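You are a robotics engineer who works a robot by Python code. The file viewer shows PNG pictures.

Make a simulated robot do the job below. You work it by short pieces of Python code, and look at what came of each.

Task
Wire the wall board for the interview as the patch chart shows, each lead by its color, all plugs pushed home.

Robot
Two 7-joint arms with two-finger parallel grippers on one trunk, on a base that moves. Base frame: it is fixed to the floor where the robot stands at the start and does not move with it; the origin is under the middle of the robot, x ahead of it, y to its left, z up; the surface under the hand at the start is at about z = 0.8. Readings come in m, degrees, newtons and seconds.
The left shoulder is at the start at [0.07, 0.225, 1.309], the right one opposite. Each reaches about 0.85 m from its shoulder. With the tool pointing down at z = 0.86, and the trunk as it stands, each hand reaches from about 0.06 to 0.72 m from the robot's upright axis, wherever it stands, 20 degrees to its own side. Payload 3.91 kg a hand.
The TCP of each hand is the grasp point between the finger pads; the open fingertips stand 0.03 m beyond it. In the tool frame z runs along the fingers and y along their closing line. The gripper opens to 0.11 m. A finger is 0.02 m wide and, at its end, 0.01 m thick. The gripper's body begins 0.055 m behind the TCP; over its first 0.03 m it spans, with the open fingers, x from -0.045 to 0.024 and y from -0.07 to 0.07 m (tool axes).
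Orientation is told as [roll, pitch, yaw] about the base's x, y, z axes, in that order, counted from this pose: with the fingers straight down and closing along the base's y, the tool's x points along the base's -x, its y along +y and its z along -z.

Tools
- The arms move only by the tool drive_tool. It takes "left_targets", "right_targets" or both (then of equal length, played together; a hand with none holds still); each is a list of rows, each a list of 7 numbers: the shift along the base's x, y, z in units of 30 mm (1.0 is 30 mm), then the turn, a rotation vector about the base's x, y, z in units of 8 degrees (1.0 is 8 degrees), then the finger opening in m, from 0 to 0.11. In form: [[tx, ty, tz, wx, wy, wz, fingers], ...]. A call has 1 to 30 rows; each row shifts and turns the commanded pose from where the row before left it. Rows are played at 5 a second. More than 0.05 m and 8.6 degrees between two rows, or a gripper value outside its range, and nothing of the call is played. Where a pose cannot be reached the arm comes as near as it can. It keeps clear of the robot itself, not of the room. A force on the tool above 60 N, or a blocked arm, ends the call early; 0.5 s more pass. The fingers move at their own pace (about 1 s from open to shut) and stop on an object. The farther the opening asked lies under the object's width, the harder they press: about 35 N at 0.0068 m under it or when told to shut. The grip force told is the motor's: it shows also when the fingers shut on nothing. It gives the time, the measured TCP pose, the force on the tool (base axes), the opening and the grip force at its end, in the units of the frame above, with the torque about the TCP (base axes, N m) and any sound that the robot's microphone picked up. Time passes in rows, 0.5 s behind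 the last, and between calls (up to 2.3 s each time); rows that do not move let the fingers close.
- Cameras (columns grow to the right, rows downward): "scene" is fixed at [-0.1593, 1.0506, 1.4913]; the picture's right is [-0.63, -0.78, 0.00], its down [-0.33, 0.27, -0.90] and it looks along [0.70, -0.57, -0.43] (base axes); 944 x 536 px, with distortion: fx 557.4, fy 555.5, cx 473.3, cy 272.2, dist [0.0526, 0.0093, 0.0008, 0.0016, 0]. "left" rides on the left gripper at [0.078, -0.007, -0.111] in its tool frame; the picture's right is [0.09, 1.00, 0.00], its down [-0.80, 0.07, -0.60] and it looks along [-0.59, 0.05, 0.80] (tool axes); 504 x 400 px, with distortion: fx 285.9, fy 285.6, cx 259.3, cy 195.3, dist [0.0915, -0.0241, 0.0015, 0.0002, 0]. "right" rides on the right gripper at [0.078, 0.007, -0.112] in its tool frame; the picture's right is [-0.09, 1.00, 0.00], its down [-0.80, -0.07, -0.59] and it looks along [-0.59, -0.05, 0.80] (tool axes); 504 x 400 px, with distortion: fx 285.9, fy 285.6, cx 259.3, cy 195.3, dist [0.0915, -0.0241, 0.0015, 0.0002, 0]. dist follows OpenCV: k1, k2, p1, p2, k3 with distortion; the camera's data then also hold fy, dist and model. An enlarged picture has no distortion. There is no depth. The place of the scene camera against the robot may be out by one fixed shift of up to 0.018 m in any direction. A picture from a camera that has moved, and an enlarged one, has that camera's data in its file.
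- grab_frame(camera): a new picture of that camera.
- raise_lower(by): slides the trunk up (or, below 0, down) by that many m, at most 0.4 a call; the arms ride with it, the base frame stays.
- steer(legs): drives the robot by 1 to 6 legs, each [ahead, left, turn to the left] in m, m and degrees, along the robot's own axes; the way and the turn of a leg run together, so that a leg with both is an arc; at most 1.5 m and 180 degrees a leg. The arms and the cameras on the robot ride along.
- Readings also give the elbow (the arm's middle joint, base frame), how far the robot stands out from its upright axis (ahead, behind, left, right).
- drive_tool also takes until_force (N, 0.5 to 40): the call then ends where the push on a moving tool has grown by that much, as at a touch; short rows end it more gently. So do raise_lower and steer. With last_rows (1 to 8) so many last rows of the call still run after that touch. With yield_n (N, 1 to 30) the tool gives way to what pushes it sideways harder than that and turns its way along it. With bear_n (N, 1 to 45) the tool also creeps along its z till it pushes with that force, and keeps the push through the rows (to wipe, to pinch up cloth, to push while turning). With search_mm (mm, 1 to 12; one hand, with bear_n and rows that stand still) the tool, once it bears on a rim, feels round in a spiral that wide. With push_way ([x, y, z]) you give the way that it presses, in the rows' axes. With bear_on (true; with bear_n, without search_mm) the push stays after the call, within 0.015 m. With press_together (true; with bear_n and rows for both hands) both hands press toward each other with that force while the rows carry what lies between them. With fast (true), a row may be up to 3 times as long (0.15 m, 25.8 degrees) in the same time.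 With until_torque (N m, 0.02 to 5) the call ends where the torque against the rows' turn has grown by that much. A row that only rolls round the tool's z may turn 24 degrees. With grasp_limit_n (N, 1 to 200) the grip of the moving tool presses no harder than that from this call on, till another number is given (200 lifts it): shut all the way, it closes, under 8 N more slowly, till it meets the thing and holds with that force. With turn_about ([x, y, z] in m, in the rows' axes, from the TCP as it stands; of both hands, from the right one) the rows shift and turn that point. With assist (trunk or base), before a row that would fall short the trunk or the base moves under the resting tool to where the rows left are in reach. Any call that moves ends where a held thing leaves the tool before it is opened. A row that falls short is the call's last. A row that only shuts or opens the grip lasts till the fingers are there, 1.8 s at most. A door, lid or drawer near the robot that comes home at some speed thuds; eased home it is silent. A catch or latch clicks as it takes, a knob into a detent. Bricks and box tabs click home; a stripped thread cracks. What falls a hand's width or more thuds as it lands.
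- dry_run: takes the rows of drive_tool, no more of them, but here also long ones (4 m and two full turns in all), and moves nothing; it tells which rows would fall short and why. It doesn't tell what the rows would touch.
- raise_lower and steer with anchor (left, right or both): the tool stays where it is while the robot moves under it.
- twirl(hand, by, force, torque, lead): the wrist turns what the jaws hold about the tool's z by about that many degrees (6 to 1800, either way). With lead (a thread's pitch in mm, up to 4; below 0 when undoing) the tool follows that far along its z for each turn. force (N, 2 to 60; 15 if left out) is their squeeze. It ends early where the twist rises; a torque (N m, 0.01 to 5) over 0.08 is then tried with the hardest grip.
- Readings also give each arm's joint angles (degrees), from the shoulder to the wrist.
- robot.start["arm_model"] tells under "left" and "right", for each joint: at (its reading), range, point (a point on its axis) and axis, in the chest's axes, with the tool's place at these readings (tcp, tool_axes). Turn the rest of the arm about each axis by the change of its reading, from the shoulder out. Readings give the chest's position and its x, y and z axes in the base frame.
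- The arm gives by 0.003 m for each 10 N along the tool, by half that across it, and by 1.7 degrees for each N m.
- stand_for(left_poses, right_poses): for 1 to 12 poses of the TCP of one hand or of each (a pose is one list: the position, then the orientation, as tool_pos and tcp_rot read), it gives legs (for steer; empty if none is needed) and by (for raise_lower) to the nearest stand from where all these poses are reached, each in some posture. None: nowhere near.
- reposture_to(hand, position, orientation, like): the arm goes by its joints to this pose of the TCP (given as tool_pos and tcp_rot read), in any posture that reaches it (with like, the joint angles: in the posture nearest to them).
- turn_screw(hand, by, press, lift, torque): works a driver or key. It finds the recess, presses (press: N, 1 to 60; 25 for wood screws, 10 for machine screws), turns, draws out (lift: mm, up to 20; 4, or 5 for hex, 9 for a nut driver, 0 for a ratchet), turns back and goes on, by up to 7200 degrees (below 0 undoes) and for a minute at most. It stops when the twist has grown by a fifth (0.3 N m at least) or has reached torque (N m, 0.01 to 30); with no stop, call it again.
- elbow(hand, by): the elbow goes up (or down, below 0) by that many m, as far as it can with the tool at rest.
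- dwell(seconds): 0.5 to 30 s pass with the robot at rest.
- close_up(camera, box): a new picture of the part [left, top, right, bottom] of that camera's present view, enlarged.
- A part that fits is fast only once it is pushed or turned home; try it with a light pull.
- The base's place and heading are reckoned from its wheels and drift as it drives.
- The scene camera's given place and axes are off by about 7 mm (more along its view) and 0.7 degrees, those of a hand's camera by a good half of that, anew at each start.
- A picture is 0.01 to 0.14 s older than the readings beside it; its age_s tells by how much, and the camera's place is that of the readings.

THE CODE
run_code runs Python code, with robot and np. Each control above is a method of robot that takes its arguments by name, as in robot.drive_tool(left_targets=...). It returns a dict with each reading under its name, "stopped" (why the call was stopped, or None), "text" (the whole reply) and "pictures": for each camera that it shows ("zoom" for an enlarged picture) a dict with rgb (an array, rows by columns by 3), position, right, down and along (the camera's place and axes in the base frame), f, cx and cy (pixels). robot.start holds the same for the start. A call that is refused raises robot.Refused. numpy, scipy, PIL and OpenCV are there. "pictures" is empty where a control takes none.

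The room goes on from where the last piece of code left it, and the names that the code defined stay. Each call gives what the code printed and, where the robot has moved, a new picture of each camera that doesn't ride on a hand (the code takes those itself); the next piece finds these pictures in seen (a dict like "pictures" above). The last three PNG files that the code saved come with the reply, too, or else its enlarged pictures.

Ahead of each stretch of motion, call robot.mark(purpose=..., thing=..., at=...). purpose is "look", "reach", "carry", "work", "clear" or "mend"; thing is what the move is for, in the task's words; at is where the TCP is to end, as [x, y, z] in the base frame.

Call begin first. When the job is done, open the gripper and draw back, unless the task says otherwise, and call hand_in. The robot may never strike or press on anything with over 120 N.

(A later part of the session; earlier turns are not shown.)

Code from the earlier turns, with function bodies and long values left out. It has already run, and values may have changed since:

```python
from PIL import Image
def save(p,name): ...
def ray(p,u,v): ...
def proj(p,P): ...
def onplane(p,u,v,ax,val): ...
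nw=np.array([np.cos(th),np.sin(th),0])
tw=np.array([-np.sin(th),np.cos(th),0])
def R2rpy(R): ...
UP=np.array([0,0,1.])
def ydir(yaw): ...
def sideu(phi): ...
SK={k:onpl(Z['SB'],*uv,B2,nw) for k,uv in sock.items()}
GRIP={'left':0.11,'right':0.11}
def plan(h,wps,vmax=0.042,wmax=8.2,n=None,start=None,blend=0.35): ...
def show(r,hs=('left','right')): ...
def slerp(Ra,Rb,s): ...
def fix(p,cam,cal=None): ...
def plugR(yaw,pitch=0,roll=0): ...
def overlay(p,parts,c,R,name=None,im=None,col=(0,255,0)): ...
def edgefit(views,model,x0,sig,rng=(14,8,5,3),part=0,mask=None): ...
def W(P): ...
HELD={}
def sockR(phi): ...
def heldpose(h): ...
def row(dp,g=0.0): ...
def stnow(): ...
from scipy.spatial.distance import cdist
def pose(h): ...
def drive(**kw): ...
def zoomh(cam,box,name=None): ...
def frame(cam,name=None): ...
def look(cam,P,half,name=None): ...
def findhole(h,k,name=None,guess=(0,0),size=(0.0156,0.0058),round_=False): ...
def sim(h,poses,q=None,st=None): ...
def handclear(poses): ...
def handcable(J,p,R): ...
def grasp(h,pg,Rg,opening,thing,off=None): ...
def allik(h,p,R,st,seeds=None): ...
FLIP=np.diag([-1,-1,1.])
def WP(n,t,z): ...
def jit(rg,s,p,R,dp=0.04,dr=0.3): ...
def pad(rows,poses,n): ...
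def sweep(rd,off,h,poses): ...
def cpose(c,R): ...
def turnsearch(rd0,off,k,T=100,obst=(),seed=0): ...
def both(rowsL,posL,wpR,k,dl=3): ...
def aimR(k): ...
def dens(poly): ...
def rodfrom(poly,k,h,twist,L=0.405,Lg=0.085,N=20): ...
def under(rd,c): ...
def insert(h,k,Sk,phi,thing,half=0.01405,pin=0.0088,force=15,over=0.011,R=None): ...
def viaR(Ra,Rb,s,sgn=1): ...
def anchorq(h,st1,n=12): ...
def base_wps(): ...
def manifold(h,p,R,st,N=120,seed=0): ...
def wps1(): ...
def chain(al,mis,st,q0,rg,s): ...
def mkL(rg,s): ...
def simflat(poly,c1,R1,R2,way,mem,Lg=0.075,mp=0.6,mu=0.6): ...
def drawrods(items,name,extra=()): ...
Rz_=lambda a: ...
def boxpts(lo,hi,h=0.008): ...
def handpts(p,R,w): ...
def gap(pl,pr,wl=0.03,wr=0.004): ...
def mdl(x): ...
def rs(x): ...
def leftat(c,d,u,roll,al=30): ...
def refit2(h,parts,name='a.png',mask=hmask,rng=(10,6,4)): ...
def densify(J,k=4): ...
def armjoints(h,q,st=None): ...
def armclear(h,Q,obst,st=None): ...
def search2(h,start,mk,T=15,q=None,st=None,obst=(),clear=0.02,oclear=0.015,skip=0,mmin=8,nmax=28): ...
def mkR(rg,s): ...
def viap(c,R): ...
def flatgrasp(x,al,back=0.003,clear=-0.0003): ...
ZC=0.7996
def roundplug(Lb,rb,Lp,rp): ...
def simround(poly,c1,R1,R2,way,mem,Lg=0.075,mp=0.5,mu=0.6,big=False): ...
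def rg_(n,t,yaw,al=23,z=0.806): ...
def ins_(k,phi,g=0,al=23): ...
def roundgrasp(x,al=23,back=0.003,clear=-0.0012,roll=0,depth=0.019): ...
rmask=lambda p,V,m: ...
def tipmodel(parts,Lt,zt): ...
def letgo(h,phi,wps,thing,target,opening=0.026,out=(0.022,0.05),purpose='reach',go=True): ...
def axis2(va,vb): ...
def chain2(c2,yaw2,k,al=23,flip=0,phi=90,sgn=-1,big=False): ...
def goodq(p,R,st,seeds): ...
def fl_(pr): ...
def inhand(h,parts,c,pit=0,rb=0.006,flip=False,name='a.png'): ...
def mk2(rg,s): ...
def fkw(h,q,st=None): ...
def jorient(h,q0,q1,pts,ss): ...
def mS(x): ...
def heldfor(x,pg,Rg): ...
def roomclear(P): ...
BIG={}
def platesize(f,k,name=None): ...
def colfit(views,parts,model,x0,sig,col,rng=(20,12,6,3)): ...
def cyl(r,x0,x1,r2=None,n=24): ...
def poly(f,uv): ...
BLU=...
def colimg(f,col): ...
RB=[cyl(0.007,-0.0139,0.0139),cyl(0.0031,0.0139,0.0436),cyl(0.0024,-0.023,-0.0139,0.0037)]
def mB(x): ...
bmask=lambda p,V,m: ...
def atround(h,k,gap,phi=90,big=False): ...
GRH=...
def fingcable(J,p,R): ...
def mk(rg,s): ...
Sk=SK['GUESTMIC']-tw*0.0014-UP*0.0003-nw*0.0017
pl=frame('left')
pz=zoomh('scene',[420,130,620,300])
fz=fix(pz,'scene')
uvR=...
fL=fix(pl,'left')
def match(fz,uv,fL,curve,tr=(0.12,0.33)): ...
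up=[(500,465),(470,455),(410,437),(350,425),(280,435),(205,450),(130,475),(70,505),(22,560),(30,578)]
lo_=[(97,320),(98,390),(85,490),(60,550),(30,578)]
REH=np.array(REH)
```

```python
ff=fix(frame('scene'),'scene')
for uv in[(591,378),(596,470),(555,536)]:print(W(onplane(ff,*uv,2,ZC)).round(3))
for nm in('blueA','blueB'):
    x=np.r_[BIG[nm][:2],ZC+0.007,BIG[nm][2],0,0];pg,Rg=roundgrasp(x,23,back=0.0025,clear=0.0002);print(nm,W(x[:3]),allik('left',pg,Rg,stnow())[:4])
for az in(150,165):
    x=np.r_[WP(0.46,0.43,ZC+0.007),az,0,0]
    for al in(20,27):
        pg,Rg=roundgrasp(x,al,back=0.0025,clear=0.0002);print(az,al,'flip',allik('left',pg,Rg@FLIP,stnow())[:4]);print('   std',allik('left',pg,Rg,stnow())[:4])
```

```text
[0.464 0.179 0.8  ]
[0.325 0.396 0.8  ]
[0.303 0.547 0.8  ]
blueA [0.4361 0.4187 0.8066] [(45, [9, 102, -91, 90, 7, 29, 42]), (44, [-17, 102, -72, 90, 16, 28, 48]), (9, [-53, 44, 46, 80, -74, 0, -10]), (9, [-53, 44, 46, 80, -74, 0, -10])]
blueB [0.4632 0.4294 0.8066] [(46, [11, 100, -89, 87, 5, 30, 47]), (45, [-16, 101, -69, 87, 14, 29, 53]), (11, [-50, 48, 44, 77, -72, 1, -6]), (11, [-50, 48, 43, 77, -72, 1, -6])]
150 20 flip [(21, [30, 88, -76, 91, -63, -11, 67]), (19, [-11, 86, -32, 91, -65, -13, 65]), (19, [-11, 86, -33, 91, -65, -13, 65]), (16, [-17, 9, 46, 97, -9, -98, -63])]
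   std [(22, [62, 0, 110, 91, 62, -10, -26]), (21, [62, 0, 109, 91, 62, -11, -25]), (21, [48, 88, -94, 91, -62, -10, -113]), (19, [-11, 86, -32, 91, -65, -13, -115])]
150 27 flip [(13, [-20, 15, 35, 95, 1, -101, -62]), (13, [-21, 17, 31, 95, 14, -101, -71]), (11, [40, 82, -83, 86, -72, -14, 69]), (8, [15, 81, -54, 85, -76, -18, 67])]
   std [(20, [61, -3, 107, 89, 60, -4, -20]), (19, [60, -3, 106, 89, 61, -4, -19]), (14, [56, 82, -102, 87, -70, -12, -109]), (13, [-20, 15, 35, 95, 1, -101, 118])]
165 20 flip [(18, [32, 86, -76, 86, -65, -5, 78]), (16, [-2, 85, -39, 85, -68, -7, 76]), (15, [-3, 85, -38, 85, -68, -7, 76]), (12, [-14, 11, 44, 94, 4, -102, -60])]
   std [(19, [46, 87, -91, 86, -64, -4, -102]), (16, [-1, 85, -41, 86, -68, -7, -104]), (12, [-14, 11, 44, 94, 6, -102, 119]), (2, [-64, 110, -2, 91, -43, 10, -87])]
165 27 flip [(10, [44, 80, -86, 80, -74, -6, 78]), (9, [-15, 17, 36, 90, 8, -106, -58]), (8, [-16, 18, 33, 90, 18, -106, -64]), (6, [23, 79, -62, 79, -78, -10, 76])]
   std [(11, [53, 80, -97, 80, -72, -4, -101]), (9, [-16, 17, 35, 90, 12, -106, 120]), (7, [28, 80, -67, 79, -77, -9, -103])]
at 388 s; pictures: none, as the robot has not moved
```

```python
xB=np.r_[BIG['blueA'][:2],ZC+0.007,BIG['blueA'][2],0,0]
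pg,Rg=roundgrasp(xB,23,back=0.0025,clear=0.0002);d=ydir(xB[3]);pre=pg+UP*0.04+d*0.008
tp,tR=pose('left');u=sideu(45);st0=(tp-nw*0.022+u*0.05,tR)
def mk(rg,s):
    a=jit(rg,s,WP(0.60,0.33,1.16),slerp(tR,Rg,0.35),0.02,0.2);b=jit(rg,s,pre+UP*0.08-tw*0.012+nw*0.025,slerp(tR,Rg,0.85),0.012,0.12)
    return [(*a,0.03),(*b,0.03),(pre,Rg,0.03)]
o=search2('left',st0,mk,15,obst=[GRH,REH[1:]],oclear=0.045,clear=0.035,nmax=26,j2w=0.2)
rows,P=plan('left',[(*st0,0.03)]+o[0][1]+[(pg,Rg,0.03)]);Q,e,m=sim('left',P)
for q,mm,(p,R) in zip(Q,m,P):print(np.degrees(q).round().astype(int),int(mm),W(p).round(3),fingcable(REH,p,R),handclear([(p,R)])['boxes'][0],armjoints('left',q)[3].round(2))
H0=HELD['left'];HELD['left']=heldfor(xB,pg,Rg);pa,Ri=atround('left','HOST',0.022,90,True);HELD['left']=H0
print(allik('left',pa,Ri,stnow())[:5])
def mkc(rg,s):
    a=jit(rg,s,pg+UP*0.06+nw*0.015,slerp(Rg,Ri,0.12),0.006,0.08);b=jit(rg,s,WP(0.57,0.385,0.99),slerp(Rg,Ri,0.6),0.015,0.3);c=jit(rg,s,pa-nw*0.025+tw*0.025,slerp(Rg,Ri,0.94),0.004,0.05)
    return [(*a,0),(*b,0),(*c,0),(pa,Ri,0)]
oc=search2('left',(pg,Rg),mkc,15,q=Q[-1],obst=[REH],oclear=0.04,clear=0.035,skip=1,nmax=26,j2w=0.0)
rows,P=plan('left',oc[0][1],start=(pg,Rg));Q2,e,m=sim('left',P,q=Q[-1])
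for q,mm,(p,R) in zip(Q2,m,P):print(np.degrees(q).round().astype(int),int(mm),W(p).round(3))
```

```text
196 tried; score n err margin room cable q
-14.5 16 0.0002 14.4 0.058 0.12 [ 100.  125. -130.   92.  -56.   16.    6.] j2max 126.0
-14.7 16 0.0002 12.9 0.063 0.122 [ 102.  126. -130.   92.  -58.   15.    5.] j2max 126.0
-15.0 16 0.0002 12.0 0.063 0.122 [ 103.  126. -130.   92.  -59.   14.    5.] j2max 128.0
[105  94 -83 105 -64  28 -43] 19 [0.714 0.198 1.246] 0.033 0.041 [0.25 0.47 1.31]
[106  98 -81 104 -70  31 -44] 14 [0.693 0.227 1.256] 0.047 0.063 [0.24 0.47 1.31]
[105 103 -84 106 -67  33 -40] 16 [0.675 0.245 1.229] 0.045 0.059 [0.21 0.47 1.3 ]
[104 108 -87 107 -66  35 -36] 18 [0.657 0.262 1.202] 0.06 0.07 [0.19 0.46 1.29]
[103 112 -91 107 -64  37 -33] 20 [0.64  0.28  1.174] 0.051 0.088 [0.16 0.46 1.29]
[102 116 -94 106 -63  38 -31] 20 [0.621 0.298 1.145] 0.056 0.101 [0.15 0.45 1.28]
[101 119 -97 106 -63  37 -28] 21 [0.601 0.316 1.116] 0.058 0.118 [0.13 0.45 1.28]
[ 100  122 -100  106  -63   35  -25] 21 [0.582 0.333 1.087] 0.062 0.142 [0.12 0.44 1.28]
[  99  124 -102  105  -63   32  -22] 20 [0.563 0.349 1.059] 0.08 0.166 [0.11 0.44 1.28]
[  98  125 -104  105  -63   28  -19] 20 [0.545 0.365 1.032] 0.104 0.182 [0.1  0.43 1.28]
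[  96  126 -107  105  -63   24  -16] 20 [0.526 0.38  1.006] 0.134 0.197 [0.1  0.43 1.29]
[  96  126 -110  103  -62   20  -12] 20 [0.508 0.395 0.979] 0.169 0.213 [0.09 0.43 1.29]
[  95  126 -113  101  -62   16   -8] 21 [0.489 0.41  0.952] 0.205 0.231 [0.1  0.43 1.29]
[  96  125 -118   99  -60   15   -3] 21 [0.471 0.419 0.924] 0.235 0.251 [0.1  0.43 1.28]
[  97  125 -123   96  -58   15    1] 21 [0.453 0.422 0.898] 0.26 0.275 [0.1  0.43 1.28]
[ 100  125 -130   92  -56   16    5] 16 [0.435 0.424 0.869] 0.287 0.302 [0.1  0.43 1.27]
[ 103  123 -137   88  -52   17    5] 10 [0.431 0.428 0.843] 0.305 0.317 [0.11 0.44 1.26]
[ 105  122 -140   86  -51   18    5] 6 [0.43  0.43  0.831] 0.314 0.323 [0.12 0.44 1.26]
[(37, [-22, 70, 5, 68, -37, 77, 120]), (34, [-16, 70, 3, 65, -49, 77, 110]), (29, [-13, 69, 2, 63, -55, 77, 105]), (29, [-13, 69, 2, 63, -55, 77, 105]), (10, [6, 72, -50, 56, 73, 75, -152])]
364 tried; score n err margin room cable q
-26.7 16 0.0003 0.0 0.089 0.096 [  8.  67. -13.  50. -84.  75.  79.] j2max 122.0
-27.4 16 0.0004 0.0 0.089 0.096 [  8.  67. -13.  50. -84.  75.  79.] j2max 119.0
-30.0 15 0.0003 0.0 0.089 0.096 [  8.  67. -13.  50. -84.  75.  79.] j2max 121.0
[ 105  122 -138   84  -53   22    5] 8 [0.433 0.431 0.844]
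[ 104  121 -135   81  -58   31    6] 12 [0.441 0.433 0.871]
[ 105  118 -133   78  -64   36   11] 14 [0.457 0.428 0.895]
[ 106  112 -133   76  -69   39   17] 14 [0.476 0.419 0.911]
[ 108  106 -135   72  -73   43   23] 10 [0.495 0.41  0.928]
[ 109   99 -138   68  -76   50   29] 7 [0.514 0.401 0.944]
[ 108   92 -143   64  -77   60   34] 4 [0.533 0.392 0.96 ]
[ 106   85 -146   60  -76   72   40] 0 [0.552 0.382 0.975]
[ 102   81 -147   58  -74   82   46] 0 [0.571 0.372 0.988]
[  97   81 -141   57  -70   88   54] 5 [0.588 0.363 1.   ]
[  80   84 -119   59  -64   88   67] 20 [0.604 0.354 1.01 ]
[ 54  81 -88  53 -75  91  61] 8 [0.62  0.344 1.019]
[ 37  78 -65  50 -84  91  59] 0 [0.635 0.335 1.028]
[  9  73 -22  51 -84  80  70] 0 [0.653 0.324 1.035]
[  8  69 -15  50 -84  77  76] 0 [0.667 0.313 1.035]
[  8  67 -13  50 -84  75  79] 0 [0.673 0.307 1.035]
at 388 s; pictures: none, as the robot has not moved
```

```python
qpick=Q[-1]
for phi in(70,55,40):
    H0=HELD['left'];HELD['left']=heldfor(xB,pg,Rg);pa,Ri=atround('left','HOST',0.022,phi,True);ph,_=atround('left','HOST',-0.0297,phi,True);HELD['left']=H0
    print(phi,allik('left',ph,Ri,stnow())[:3],handclear([(ph,Ri)]),handcable(REH,pa,Ri),handcable(REH,ph,Ri))
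    def mkc(rg,s):
        a=jit(rg,s,pg+UP*0.06+nw*0.015,slerp(Rg,Ri,0.12),0.006,0.08);b=jit(rg,s,WP(0.57,0.385,0.99),slerp(Rg,Ri,0.6),0.015,0.3);c=jit(rg,s,pa-nw*0.025+tw*0.025,slerp(Rg,Ri,0.94),0.004,0.05)
        return [(*a,0),(*b,0),(*c,0),(pa,Ri,0)]
    oc=search2('left',(pg,Rg),mkc,8,q=qpick,obst=[REH],oclear=0.04,clear=0.035,skip=1,nmax=26,j2w=0.0)
    rows,P=plan('left',oc[0][1]+[(ph,Ri,0)],start=(pg,Rg));Q2,e,m=sim('left',P,q=qpick)
    for q,mm in list(zip(Q2,m))[::2]:print('    ',np.degrees(q).round().astype(int),int(mm))
```

```text
70 [(37, [0, 78, -11, 67, -47, 62, 112]), (31, [3, 77, -11, 65, -53, 60, 107]), (31, [3, 76, -11, 65, -53, 60, 107])] {'counter': (0.188, 0), 'boxes': (0.049, 0), 'rail': (0.076, 0), 'wall': (0.065, 0)} [0.086 0.12  0.129] [0.082 0.1   0.124]
126 tried; score n err margin room cable q
-14.0 14 0.0003 3.3 0.078 0.086 [ 124.  103. -144.   81.  -32.   62.  121.] j2max 121.0
-14.2 15 0.0003 1.9 0.078 0.086 [ 107.  100. -134.   83.  -17.   63.  131.] j2max 125.0
-15.5 15 0.0002 0.2 0.078 0.086 [ 122.  103. -143.   81.  -30.   62.  122.] j2max 120.0
     [ 103  121 -136   86  -55   20    7] 11
     [ 103  114 -129   81  -69   30   18] 14
     [ 107  102 -134   72  -76   42   30] 7
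     [ 106   88 -141   62  -78   62   41] 5
     [ 103   84 -139   59  -75   75   57] 8
     [ 106   97 -131   74  -50   70   95] 16
     [ 125  100 -147   80  -25   63  126] 0
     [ 100   86 -144   71   29   64  166] 3
55 [(44, [37, 93, -61, 81, -24, 52, 128]), (40, [17, 94, -44, 81, -19, 53, 131]), (29, [-12, 80, 7, 75, -55, 45, 107])] {'counter': (0.212, 0), 'boxes': (0.04, 0), 'rail': (0.097, 0), 'wall': (0.065, 0)} [0.069 0.112 0.12 ] [0.063 0.092 0.106]
135 tried; score n err margin room cable q
-3.1 13 0.0001 10.3 0.073 0.069 [ 131.  106. -136.   86.  -56.   42.  106.] j2max 121.0
-3.2 15 0.0001 10.0 0.073 0.069 [ 126.  105. -133.   87.  -53.   44.  108.] j2max 123.0
-4.1 13 0.0 9.2 0.073 0.069 [ 131.  106. -136.   86.  -56.   42.  107.] j2max 122.0
     [ 104  121 -136   86  -54   19    7] 10
     [ 104  116 -127   84  -67   25   19] 17
     [ 108  103 -129   75  -73   36   29] 11
     [ 112   96 -131   70  -73   47   45] 10
     [ 117   99 -130   74  -71   48   65] 13
     [ 124  104 -130   81  -66   45   86] 17
     [ 133  103 -140   84  -53   44  109] 6
     [ 130   93 -147   79  -36   50  120] 0
40 [(48, [14, 98, -35, 89, -32, 38, 123]), (43, [40, 94, -56, 88, -40, 36, 118]), (23, [-19, 80, 19, 84, -61, 27, 106])] {'counter': (0.237, 0), 'boxes': (0.041, 0), 'rail': (0.121, 0), 'wall': (0.065, 0)} [0.051 0.103 0.105] [0.045 0.083 0.087]
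179 tried; score n err margin room cable q
1.6 12 0.0004 11.8 0.073 0.051 [ 128.  107. -128.   95.  -62.   26.  106.] j2max 128.0
1.6 13 0.0 11.5 0.073 0.051 [ 127.  106. -127.   95.  -61.   26.  106.] j2max 124.0
1.5 12 0.0 11.8 0.073 0.051 [ 129.  107. -128.   95.  -62.   25.  106.] j2max 124.0
     [ 103  124 -135   88  -53   19    6] 11
     [ 103  127 -123   94  -61   19   23] 20
     [ 109  122 -119   96  -68   16   47] 16
     [ 116  115 -119   95  -71   18   69] 12
     [ 122  111 -121   93  -70   24   88] 13
     [ 129  104 -130   93  -60   27  107] 16
     [ 130   94 -138   86  -51   32  112] 9
at 388 s; pictures: none, as the robot has not moved
```

```python
r=letgo('left',45,o[0][1],('red plug in guest mic OUT','blue plug'),pre,opening=0.03)
print('target',pre,R2rpy(Rg))
fl=fix(look('left',xB[:3],60),'left');frame('left','b.png')
x,e,n=edgefit([colimg(fl,'blue')],mB,np.r_[xB[:2],xB[3],0.01],np.array([.004,.004,3,.01]),rng=(20,12,8,5,3));print(x,e,n);overlay(fl,*mB(x),'a.png')
```

```text
17 0.0002 14.0 every row is in reach {}
stopped: None t 393.1
left [0.3647, 0.4865, 0.8715] [0.1, -22.6, -54.4] F [-0.6, 0.4, 0.0] M [-0.01, 0.01, -0.03] w 0.0294 0.0 q [100.4, 126.6, -128.3, 93.7, -58.0, 14.4, 5.9] el [0.1013, 0.4306, 1.2649]
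  >> left joints allow a turn about the tool's z of: [200.0, -170.0]
target [0.3613 0.4865 0.8711] [ -0.     -23.     -54.3324]
[  0.3657   0.4801 -54.4276   0.0104] 0.9433676886655104 62
at 393 s; pictures: scene, b.png, a.png
```

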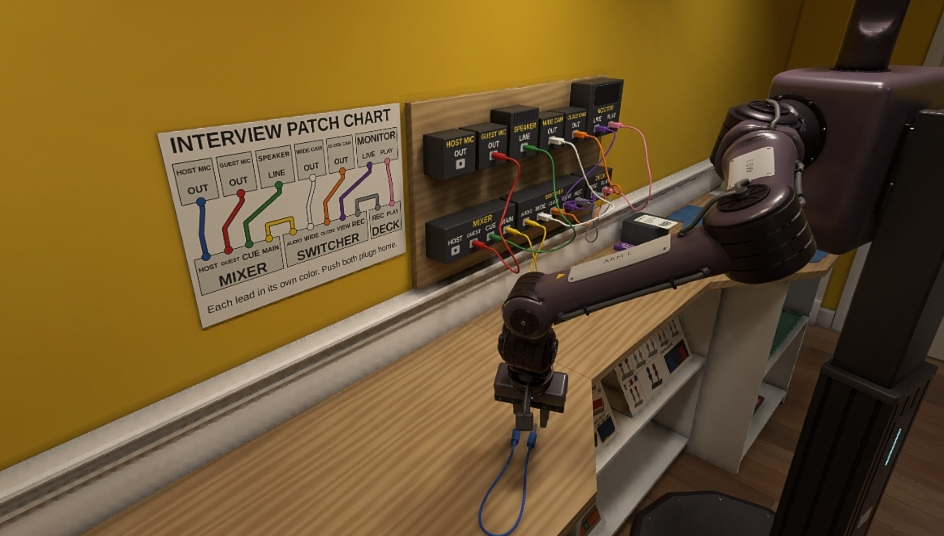

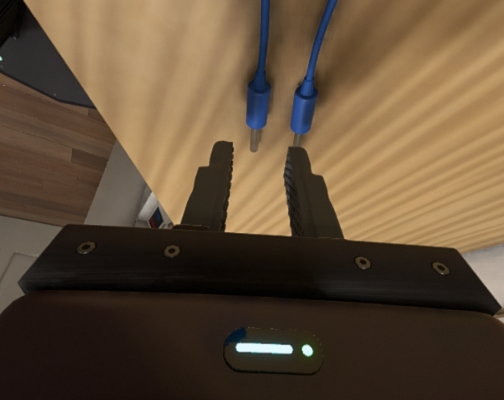

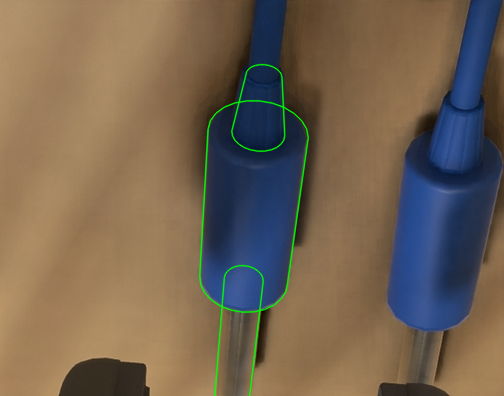

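```python
xA=x.copy();f2=fix(look('left',np.r_[(BIG['blueB'][:2]+xA[:2])/2,ZC+0.007],65),'left')
x2,e,n=edgefit([colimg(f2,'blue')],mB,np.r_[BIG['blueB'][:3],0.01],np.array([.004,.004,3,.01]),rng=(20,12,8,5,3));print(x2,e,n)
im=overlay(f2,*mB(x2));overlay(f2,*mB(xA),'a.png',im)
Ra=plugR(xA[2]);print('B in A axes',Ra.T@(mB(x2)[1]-mB(xA)[1]),'B rear',Ra.T@(mB(x2)[1]-ydir(x2[2])*0.014-mB(xA)[1]))
```

```text
[  0.39     0.4958 -49.9126   0.0103] 0.5468156658551797 53
B in A axes [ 0.0013  0.029  -0.    ] B rear [-0.0126  0.0279 -0.    ]
at 393 s; pictures: a.png
```

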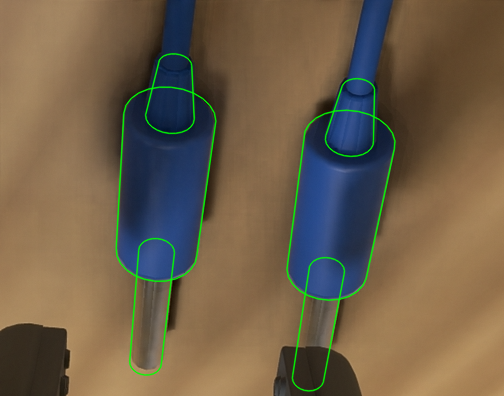

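```python
xB=np.r_[xA[0],xA[1],ZC+0.007,xA[2],0,0];xB[:3]+=Ra[:,0]*0.0005
pg,Rg=roundgrasp(xB,23,back=0.0025,clear=0.0003);pg=pg-Ra[:,1]*0.0008
GRIP['left']=0.021
r=grasp('left',pg,Rg,0.021,'blue plug')
fl,fs=inhand('left',RB,xB[:3],0,0.007)
```

```text
stopped: None t 395.1
left [0.3584, 0.4918, 0.832] [0.2, -23.1, -54.6] F [1.2, 1.2, 1.8] M [0.07, -0.03, 0.0] w 0.0122 35.1 q [104.6, 123.4, -138.7, 87.1, -51.6, 16.7, 3.9] el [0.1152, 0.438, 1.253]
  >> left joints allow a turn about the tool's z of: [200.0, -180.0]
target [0.3578 0.4897 0.8312] [  0.     -23.     -54.4276] est [0.3583 0.4906 0.8313]
in hand [0.001  0.0003] 0.32 24 low finger 0.0003
alpha 23.042224290880018 [-0.0035  0.0003  0.0283]
at 395 s; pictures: scene, a.png, b.png
```

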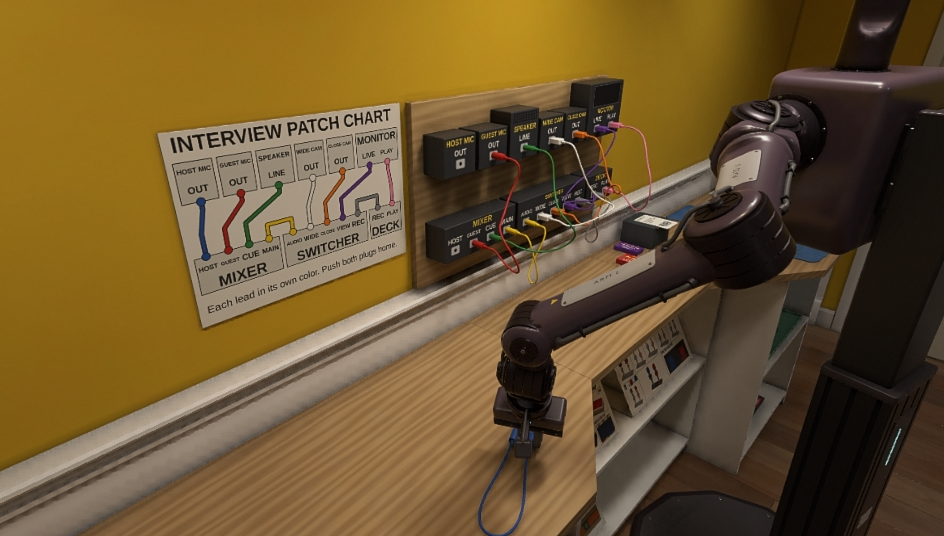

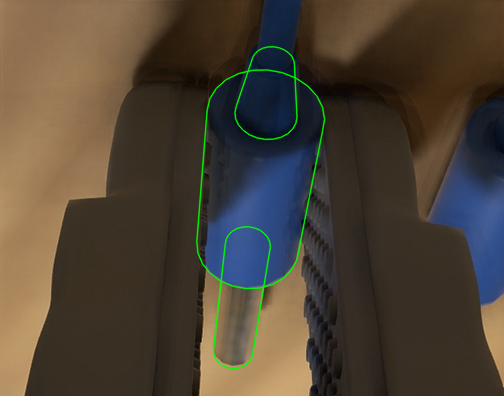

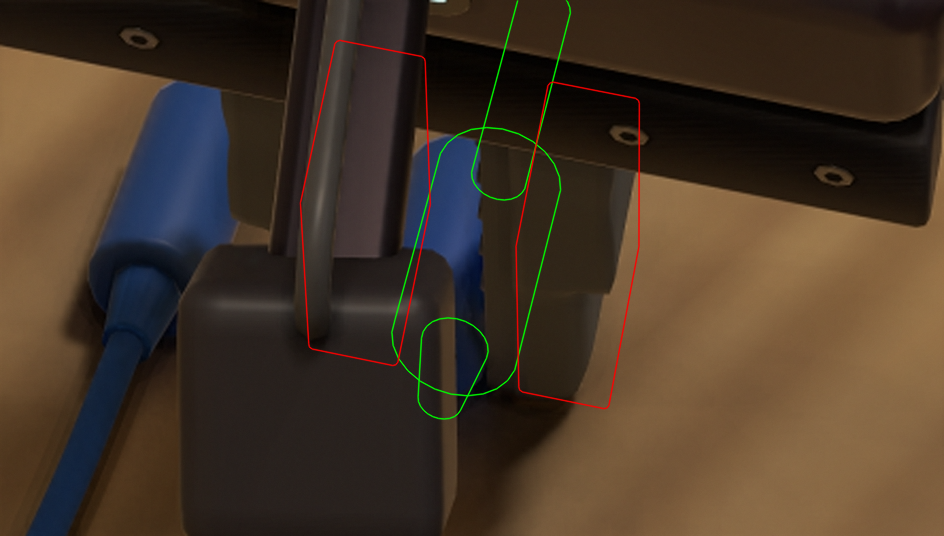

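```python
p0,R0=pose('left');phi=45
pa,Ri=atround('left','HOST',0.022,phi,True);ph,_=atround('left','HOST',-0.0297,phi,True)
def mkc(rg,s):
    a=jit(rg,s,p0+UP*0.06+nw*0.012,slerp(R0,Ri,0.12),0.005,0.08);b=jit(rg,s,WP(0.575,0.385,0.995),slerp(R0,Ri,0.6),0.012,0.25);c=jit(rg,s,pa-nw*0.022+tw*0.025,slerp(R0,Ri,0.94),0.003,0.05)
    return [(*a,0),(*b,0),(*c,0),(pa,Ri,0)]
oc=search2('left',(p0,R0),mkc,12,obst=[REH],oclear=0.045,clear=0.035,skip=1,nmax=26,j2w=0.0)
rows,P=plan('left',oc[0][1],vmax=0.036);Q,e,m=sim('left',P)
for q,mm,(p,R) in zip(Q,m,P):print(np.degrees(q).round().astype(int),int(mm),W(p).round(3),W(R@HELD['left'][1][:,0]).round(2),round(cdist(densify(REH),[p+R@HELD['left'][0]+R@HELD['left'][1][:,0]*a for a in(-0.06,-0.03,0,0.02,0.044)]).min(),3),armclear('left',[q],[REH]))
print(robot.dry_run(left_targets=rows+[row(nw*0.026)]*2)['text'])
```

```text
264 tried; score n err margin room cable q
0.8 12 0.0 11.8 0.074 0.058 [ 130.  108. -130.   92.  -62.   30.  106.] j2max 125.0
0.7 12 0.0 11.2 0.074 0.058 [ 132.  108. -131.   92.  -63.   30.  105.] j2max 124.0
0.7 12 0.0004 12.1 0.074 0.058 [ 132.  108. -131.   92.  -63.   30.  105.] j2max 126.0
[ 104  124 -136   88  -54   18    6] 11 [0.437 0.428 0.848] [ 0.47 -0.88  0.02] 0.285 (0.258, 0.115)
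[ 102  125 -129   89  -58   20   10] 18 [0.449 0.429 0.88 ] [ 0.53 -0.85  0.07] 0.253 (0.252, 0.145)
[ 103  125 -124   91  -62   20   17] 21 [0.47  0.424 0.906] [ 0.61 -0.79  0.1 ] 0.22 (0.238, 0.17)
[ 106  124 -122   93  -65   19   27] 18 [0.496 0.415 0.927] [ 0.7  -0.71  0.1 ] 0.19 (0.217, 0.189)
[ 108  122 -120   93  -67   18   38] 16 [0.522 0.407 0.947] [ 0.78 -0.62  0.1 ] 0.164 (0.199, 0.209)
[ 111  120 -118   94  -70   18   49] 14 [0.548 0.397 0.967] [ 0.85 -0.52  0.09] 0.142 (0.182, 0.227)
[ 114  117 -118   93  -71   18   59] 12 [0.573 0.386 0.987] [ 0.9  -0.42  0.08] 0.124 (0.166, 0.202)
[ 118  114 -119   93  -72   20   69] 11 [0.596 0.372 1.005] [ 0.94 -0.32  0.07] 0.113 (0.154, 0.181)
[ 121  112 -120   91  -72   24   78] 11 [0.615 0.358 1.021] [ 0.97 -0.23  0.06] 0.101 (0.145, 0.163)
[ 124  110 -122   91  -71   27   87] 12 [0.633 0.342 1.036] [ 0.99 -0.15  0.04] 0.084 (0.137, 0.147)
[ 127  109 -125   91  -68   30   96] 15 [0.652 0.325 1.05 ] [ 1.   -0.06  0.01] 0.064 (0.128, 0.129)
[ 129  108 -128   92  -64   30  103] 18 [0.666 0.308 1.052] [ 1.   -0.02  0.  ] 0.043 (0.112, 0.113)
[ 130  108 -130   93  -62   30  106] 16 [0.672 0.3   1.052] [1. 0. 0.] 0.035 (0.104, 0.106)
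every row is in reach
at 395 s; pictures: scene
```

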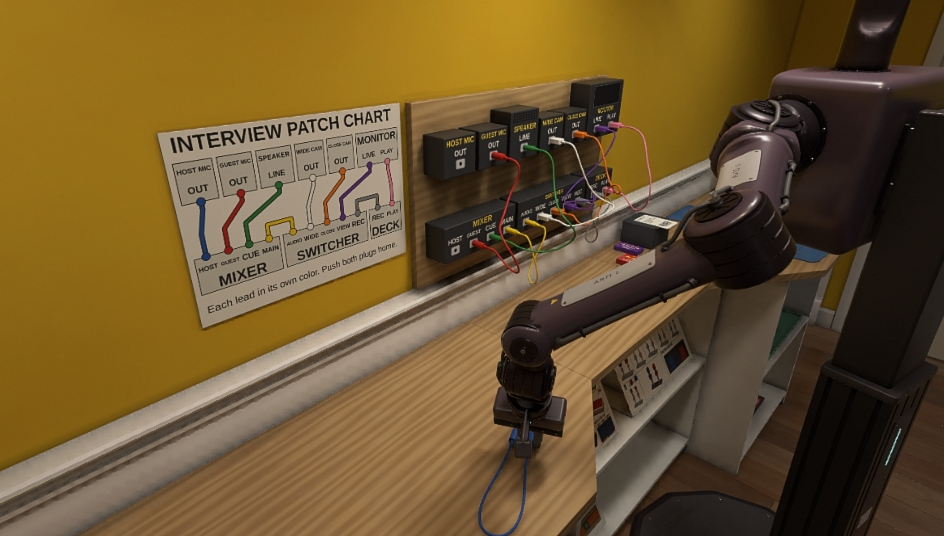

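```python
rows,P=plan('left',oc[0][1],vmax=0.029,wmax=7)
robot.mark(purpose='carry',thing='blue plug to mixer HOST',at=[float(a) for a in pa])
r=drive(left_targets=rows);show(r,('left',));print('target',pa,R2rpy(Ri))
refit2('left',RB,mask=bmask)
s=findhole('left','HOST','b.png',size=(0.0074,0.0074),round_=True)
frame('left','c.png');c,Rh=heldpose('left');print(W(c-s['mid']),W(Rh[:,0]),W(s['f']['position']-SK['HOST']))
```

```text
stopped: None t 398.7
left [0.6149, 0.4044, 1.0513] [-47.9, -16.0, 25.8] F [0.4, -0.9, -1.3] M [-0.02, 0.02, -0.02] w 0.0122 34.8 q [120.7, 107.3, -124.0, 94.1, -57.5, 32.5, 107.3] el [0.2053, 0.462, 1.2643]
  >> left joints allow a turn about the tool's z of: [290.0, -70.0]
target [0.6159 0.4029 1.0522] [-47.3792 -16.0674  25.8674]
in hand [-0.0001 -0.0002  0.0003  0.0164] 0.52 26 [-0.0036  0.0002  0.0286]
kept [-0.0035  0.0001  0.0284]
hole t,z mm -0.7 0.2 score 0.82
[-0.0662  0.0009 -0.0007] [ 1.     -0.0013 -0.0004] [-0.2001  0.0664  0.0755]
at 399 s; pictures: scene, a.png, b.png, c.png
```

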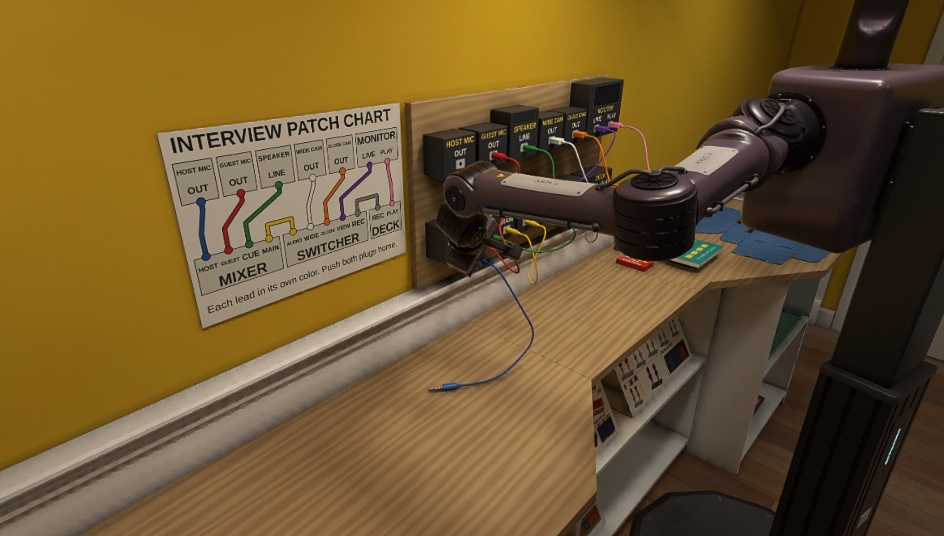

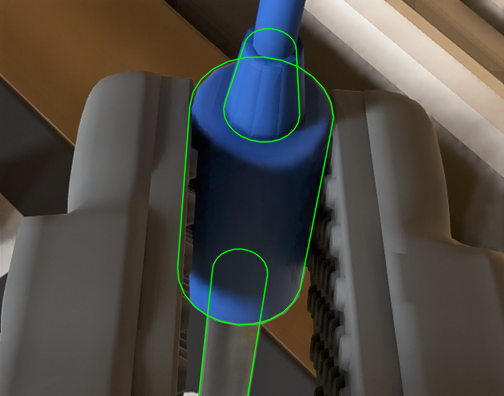

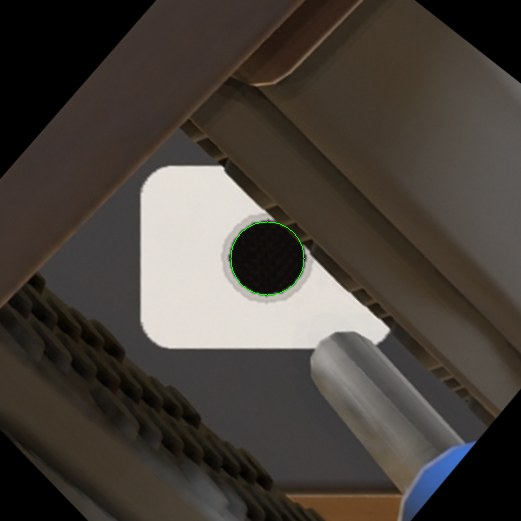

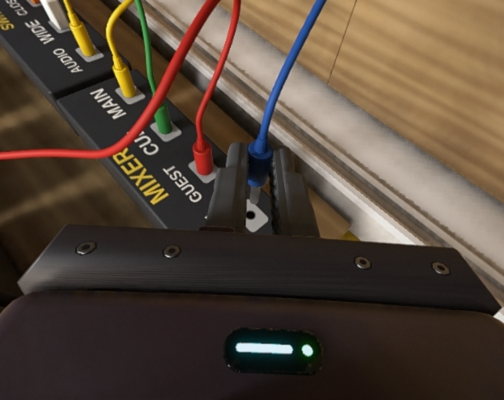

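```python
r=insert('left','HOST',s['mid']+sideu(45)*0.0006,45,'blue plug into mixer HOST',half=0.0139,pin=0.0297)
look('left',SK['HOST']-nw*0.015,60,'b.png')
p=zoomh('scene',[410,365,490,410],'a.png');fs=fix(p,'scene');frame('left','c.png')
```

```text
stopped: stopped in row 23 (left hand): the force on the tool changed by as much as was asked; the commanded pose now lies on the row's line, as far along as the tool got t 404.0
left [0.6678, 0.4105, 1.0516] [-47.2, -15.5, 25.5] F [-7.2, -1.4, 1.6] M [-0.05, 0.1, -0.14] w 0.0122 35.1 q [119.4, 94.9, -129.6, 84.9, -47.8, 38.0, 113.3] el [0.2577, 0.472, 1.2935]
  >> left joints allow a turn about the tool's z of: [280.0, -60.0] | heard: snap | stopped in row 23 (left hand): the force on the tool changed by as much as was asked; the commanded pose now lies on the row's line, as far along as the tool got
rel [-0.0139 -0.0007 -0.0012] home at -0.0139 F [-7.3309 -0.2401  1.6   ]
at 404 s; pictures: scene, b.png, a.png, c.png
```

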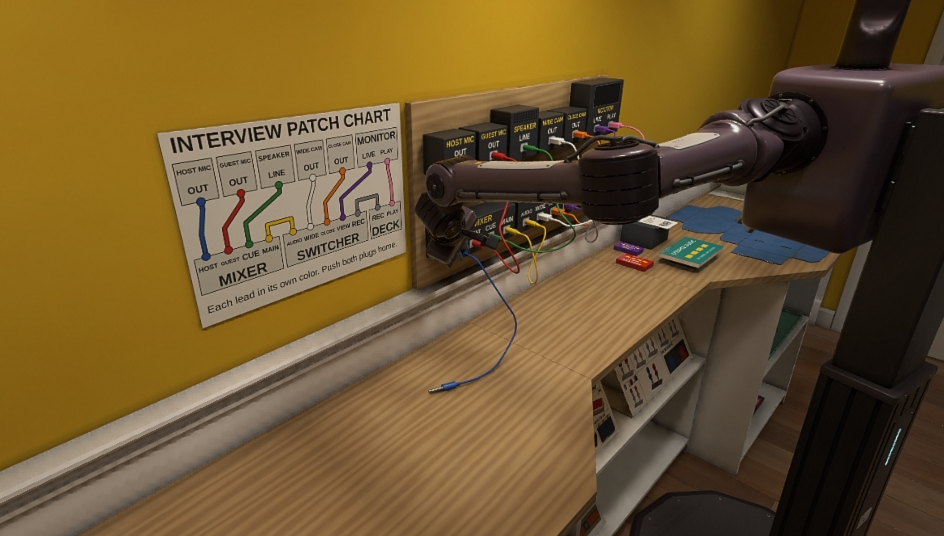

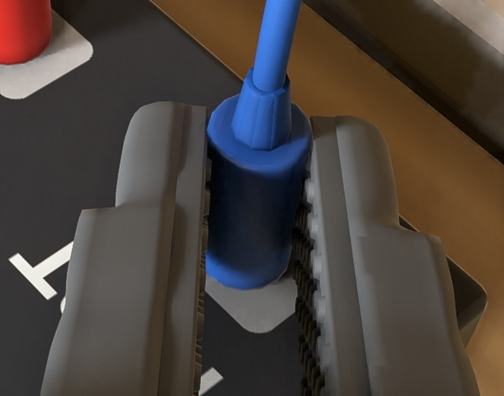

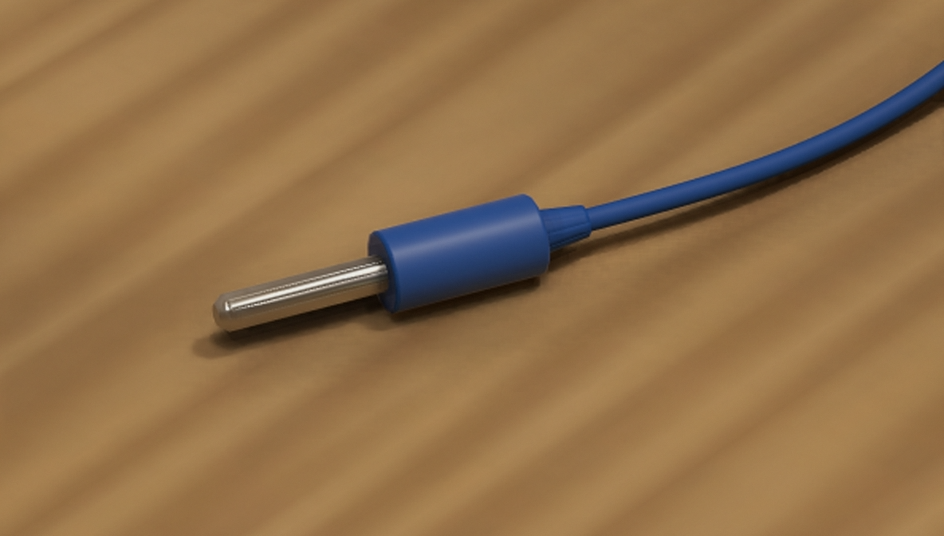

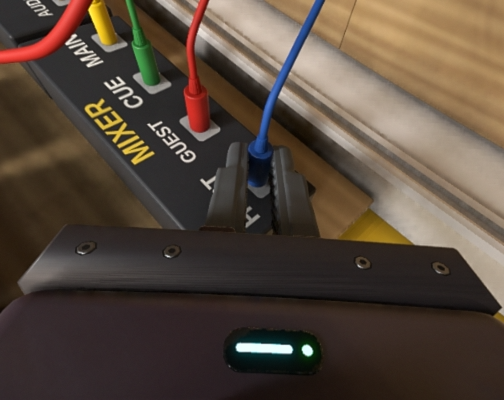

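```python
a=onplane(fs,384,272,2,ZC+0.007);b=onplane(fs,224,312,2,ZC+0.007);print(np.linalg.norm(a-b));yw=np.degrees(np.arctan2(*(b-a)[[1,0]]))
x,e,n=edgefit([fs],mB,np.r_[(a-ydir(yw)*0.0139)[:2],yw,0.01],np.array([.002,.002,2,.01]),rng=(6,4,3));print(x,e,n);overlay(fs,*mB(x),'a.png')
xB=np.r_[x[:2]+[-0.0015,-0.002],ZC+0.007,x[2],0,0];print(W(xB[:3]))
pz=zoomh('scene',[400,230,660,410]);fz=fix(pz,'scene');save(pz,'b.png');print(pz['rgb'].shape)
for al in(23,27):
    pg,Rg=roundgrasp(xB,al,back=0.0025,clear=0.0003);print(al,'flip',allik('left',pg,Rg@FLIP,stnow())[:4],handclear([(pg,Rg@FLIP)]));print('   std',allik('left',pg,Rg,stnow())[:4])
```

```text
0.02843603146160433
[ 0.5793  0.505  74.6543  0.0101] 0.09429346542833794 41
[0.6503 0.405  0.8066]
(536, 944, 3)
23 flip [(43, [-10, 30, 24, 85, -39, -71, -83]), (38, [-10, 34, 22, 84, -46, -69, -73]), (33, [45, 76, -81, 83, -51, -28, -9]), (27, [2, 67, -22, 82, -57, -41, -25])] {'counter': (0.068, 0), 'boxes': (0.099, 0), 'rail': (0.068, 0), 'wall': (0.098, 0)}
   std [(39, [-8, 20, 28, 88, -14, -75, 68]), (34, [-10, 37, 20, 83, -49, -67, 113]), (30, [2, 7, 30, 85, 39, -71, 9]), (28, [5, 5, 33, 84, 45, -69, 0])]
27 flip [(45, [-13, 34, 19, 87, -33, -70, -80]), (44, [-13, 37, 17, 87, -39, -68, -71]), (34, [44, 76, -81, 85, -50, -34, -8]), (29, [-2, 65, -19, 84, -54, -47, -27])] {'counter': (0.063, 0), 'boxes': (0.1, 0), 'rail': (0.071, 0), 'wall': (0.101, 0)}
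   std [(45, [-13, 37, 17, 87, -39, -68, 108]), (41, [-11, 21, 23, 90, 0, -73, 60]), (30, [0, 8, 28, 87, 39, -68, 11]), (28, [2, 5, 30, 86, 43, -66, 5])]
at 404 s; pictures: a.png, b.png
```

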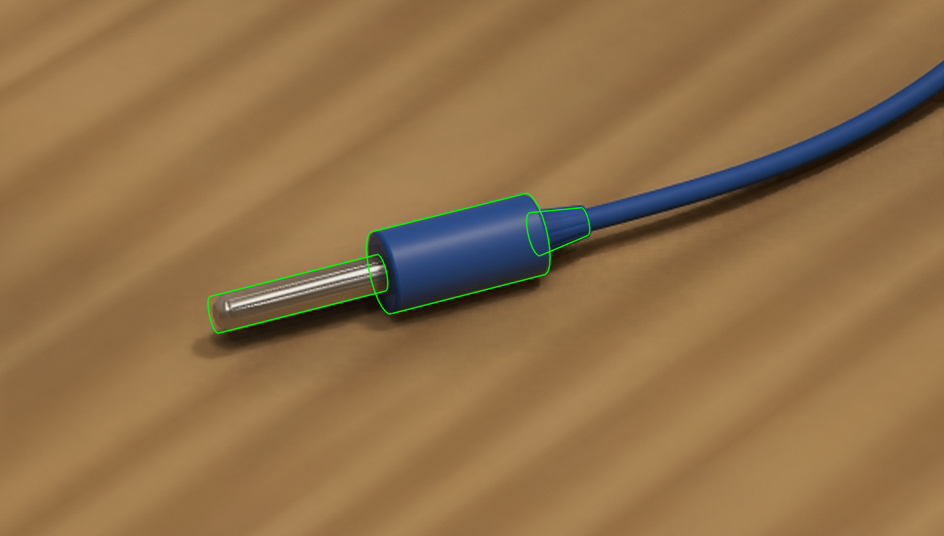

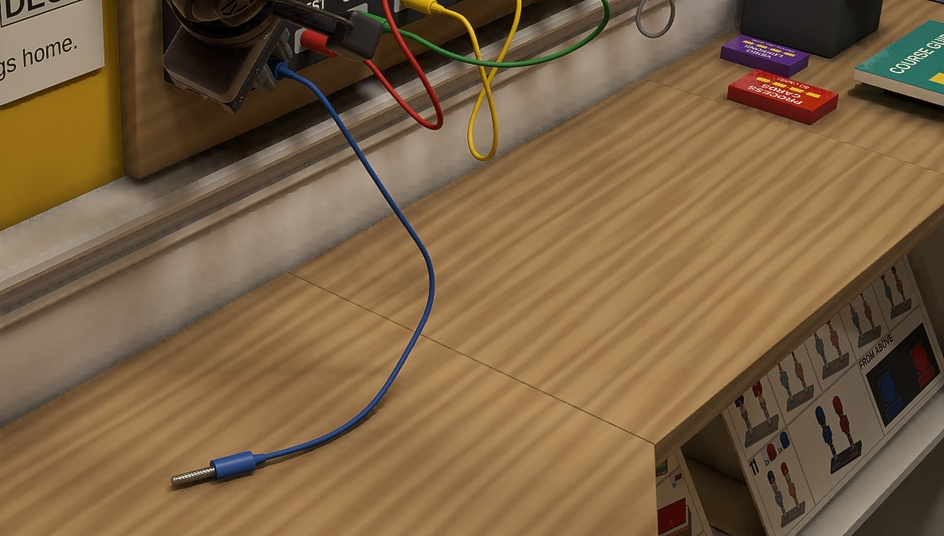

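```python
fL=fix(frame('left'),'left')
cur=2*np.array([(263,135),(272,102),(290,62),(308,28),(324,0)])
BLH=[SK['HOST']-nw*0.04]
for uv in[(300,80),(320,97),(335,118),(350,140),(365,162)]:
    X,e=match(fz,uv,fL,cur,tr=(0.2,0.36));print(uv,W(X).round(3),round(e,1))
    if e<2:BLH.append(X)
def att(uv,ax,val):
    o_,d_=ray(fz,*uv);return o_+d_*(val-W(o_)[ax])/W(d_)[ax]
for uv in[(395,208),(425,255),(432,290),(420,330),(395,372)]:print(uv,[W(att(uv,1,t)).round(3).tolist() for t in(0.25,0.28,0.31)])
for uv in[(395,372),(368,410),(335,433),(300,448),(265,458)]:print(uv,W(att(uv,2,ZC+0.003)).round(3))
```

```text
(300, 80) [0.707 0.282 1.033] 0.4
(320, 97) [0.691 0.279 1.024] 0.4
(335, 118) [0.682 0.274 1.01 ] 0.3
(350, 140) [0.67  0.272 0.996] 0.3
(365, 162) [0.678 0.244 0.966] 19.9
(395, 208) [[0.645, 0.25, 0.944], [0.622, 0.28, 0.964], [0.598, 0.31, 0.984]]
(425, 255) [[0.617, 0.25, 0.917], [0.595, 0.28, 0.938], [0.572, 0.31, 0.96]]
(432, 290) [[0.61, 0.25, 0.892], [0.587, 0.28, 0.914], [0.565, 0.31, 0.936]]
(420, 330) [[0.618, 0.25, 0.856], [0.596, 0.28, 0.879], [0.573, 0.31, 0.903]]
(395, 372) [[0.639, 0.25, 0.811], [0.616, 0.28, 0.836], [0.593, 0.31, 0.861]]
(395, 372) [0.647 0.24  0.803]
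(368, 410) [0.63  0.291 0.803]
(335, 433) [0.629 0.328 0.803]
(300, 448) [0.636 0.357 0.803]
(265, 458) [0.645 0.382 0.803]
at 404 s; pictures: none, as the robot has not moved
```

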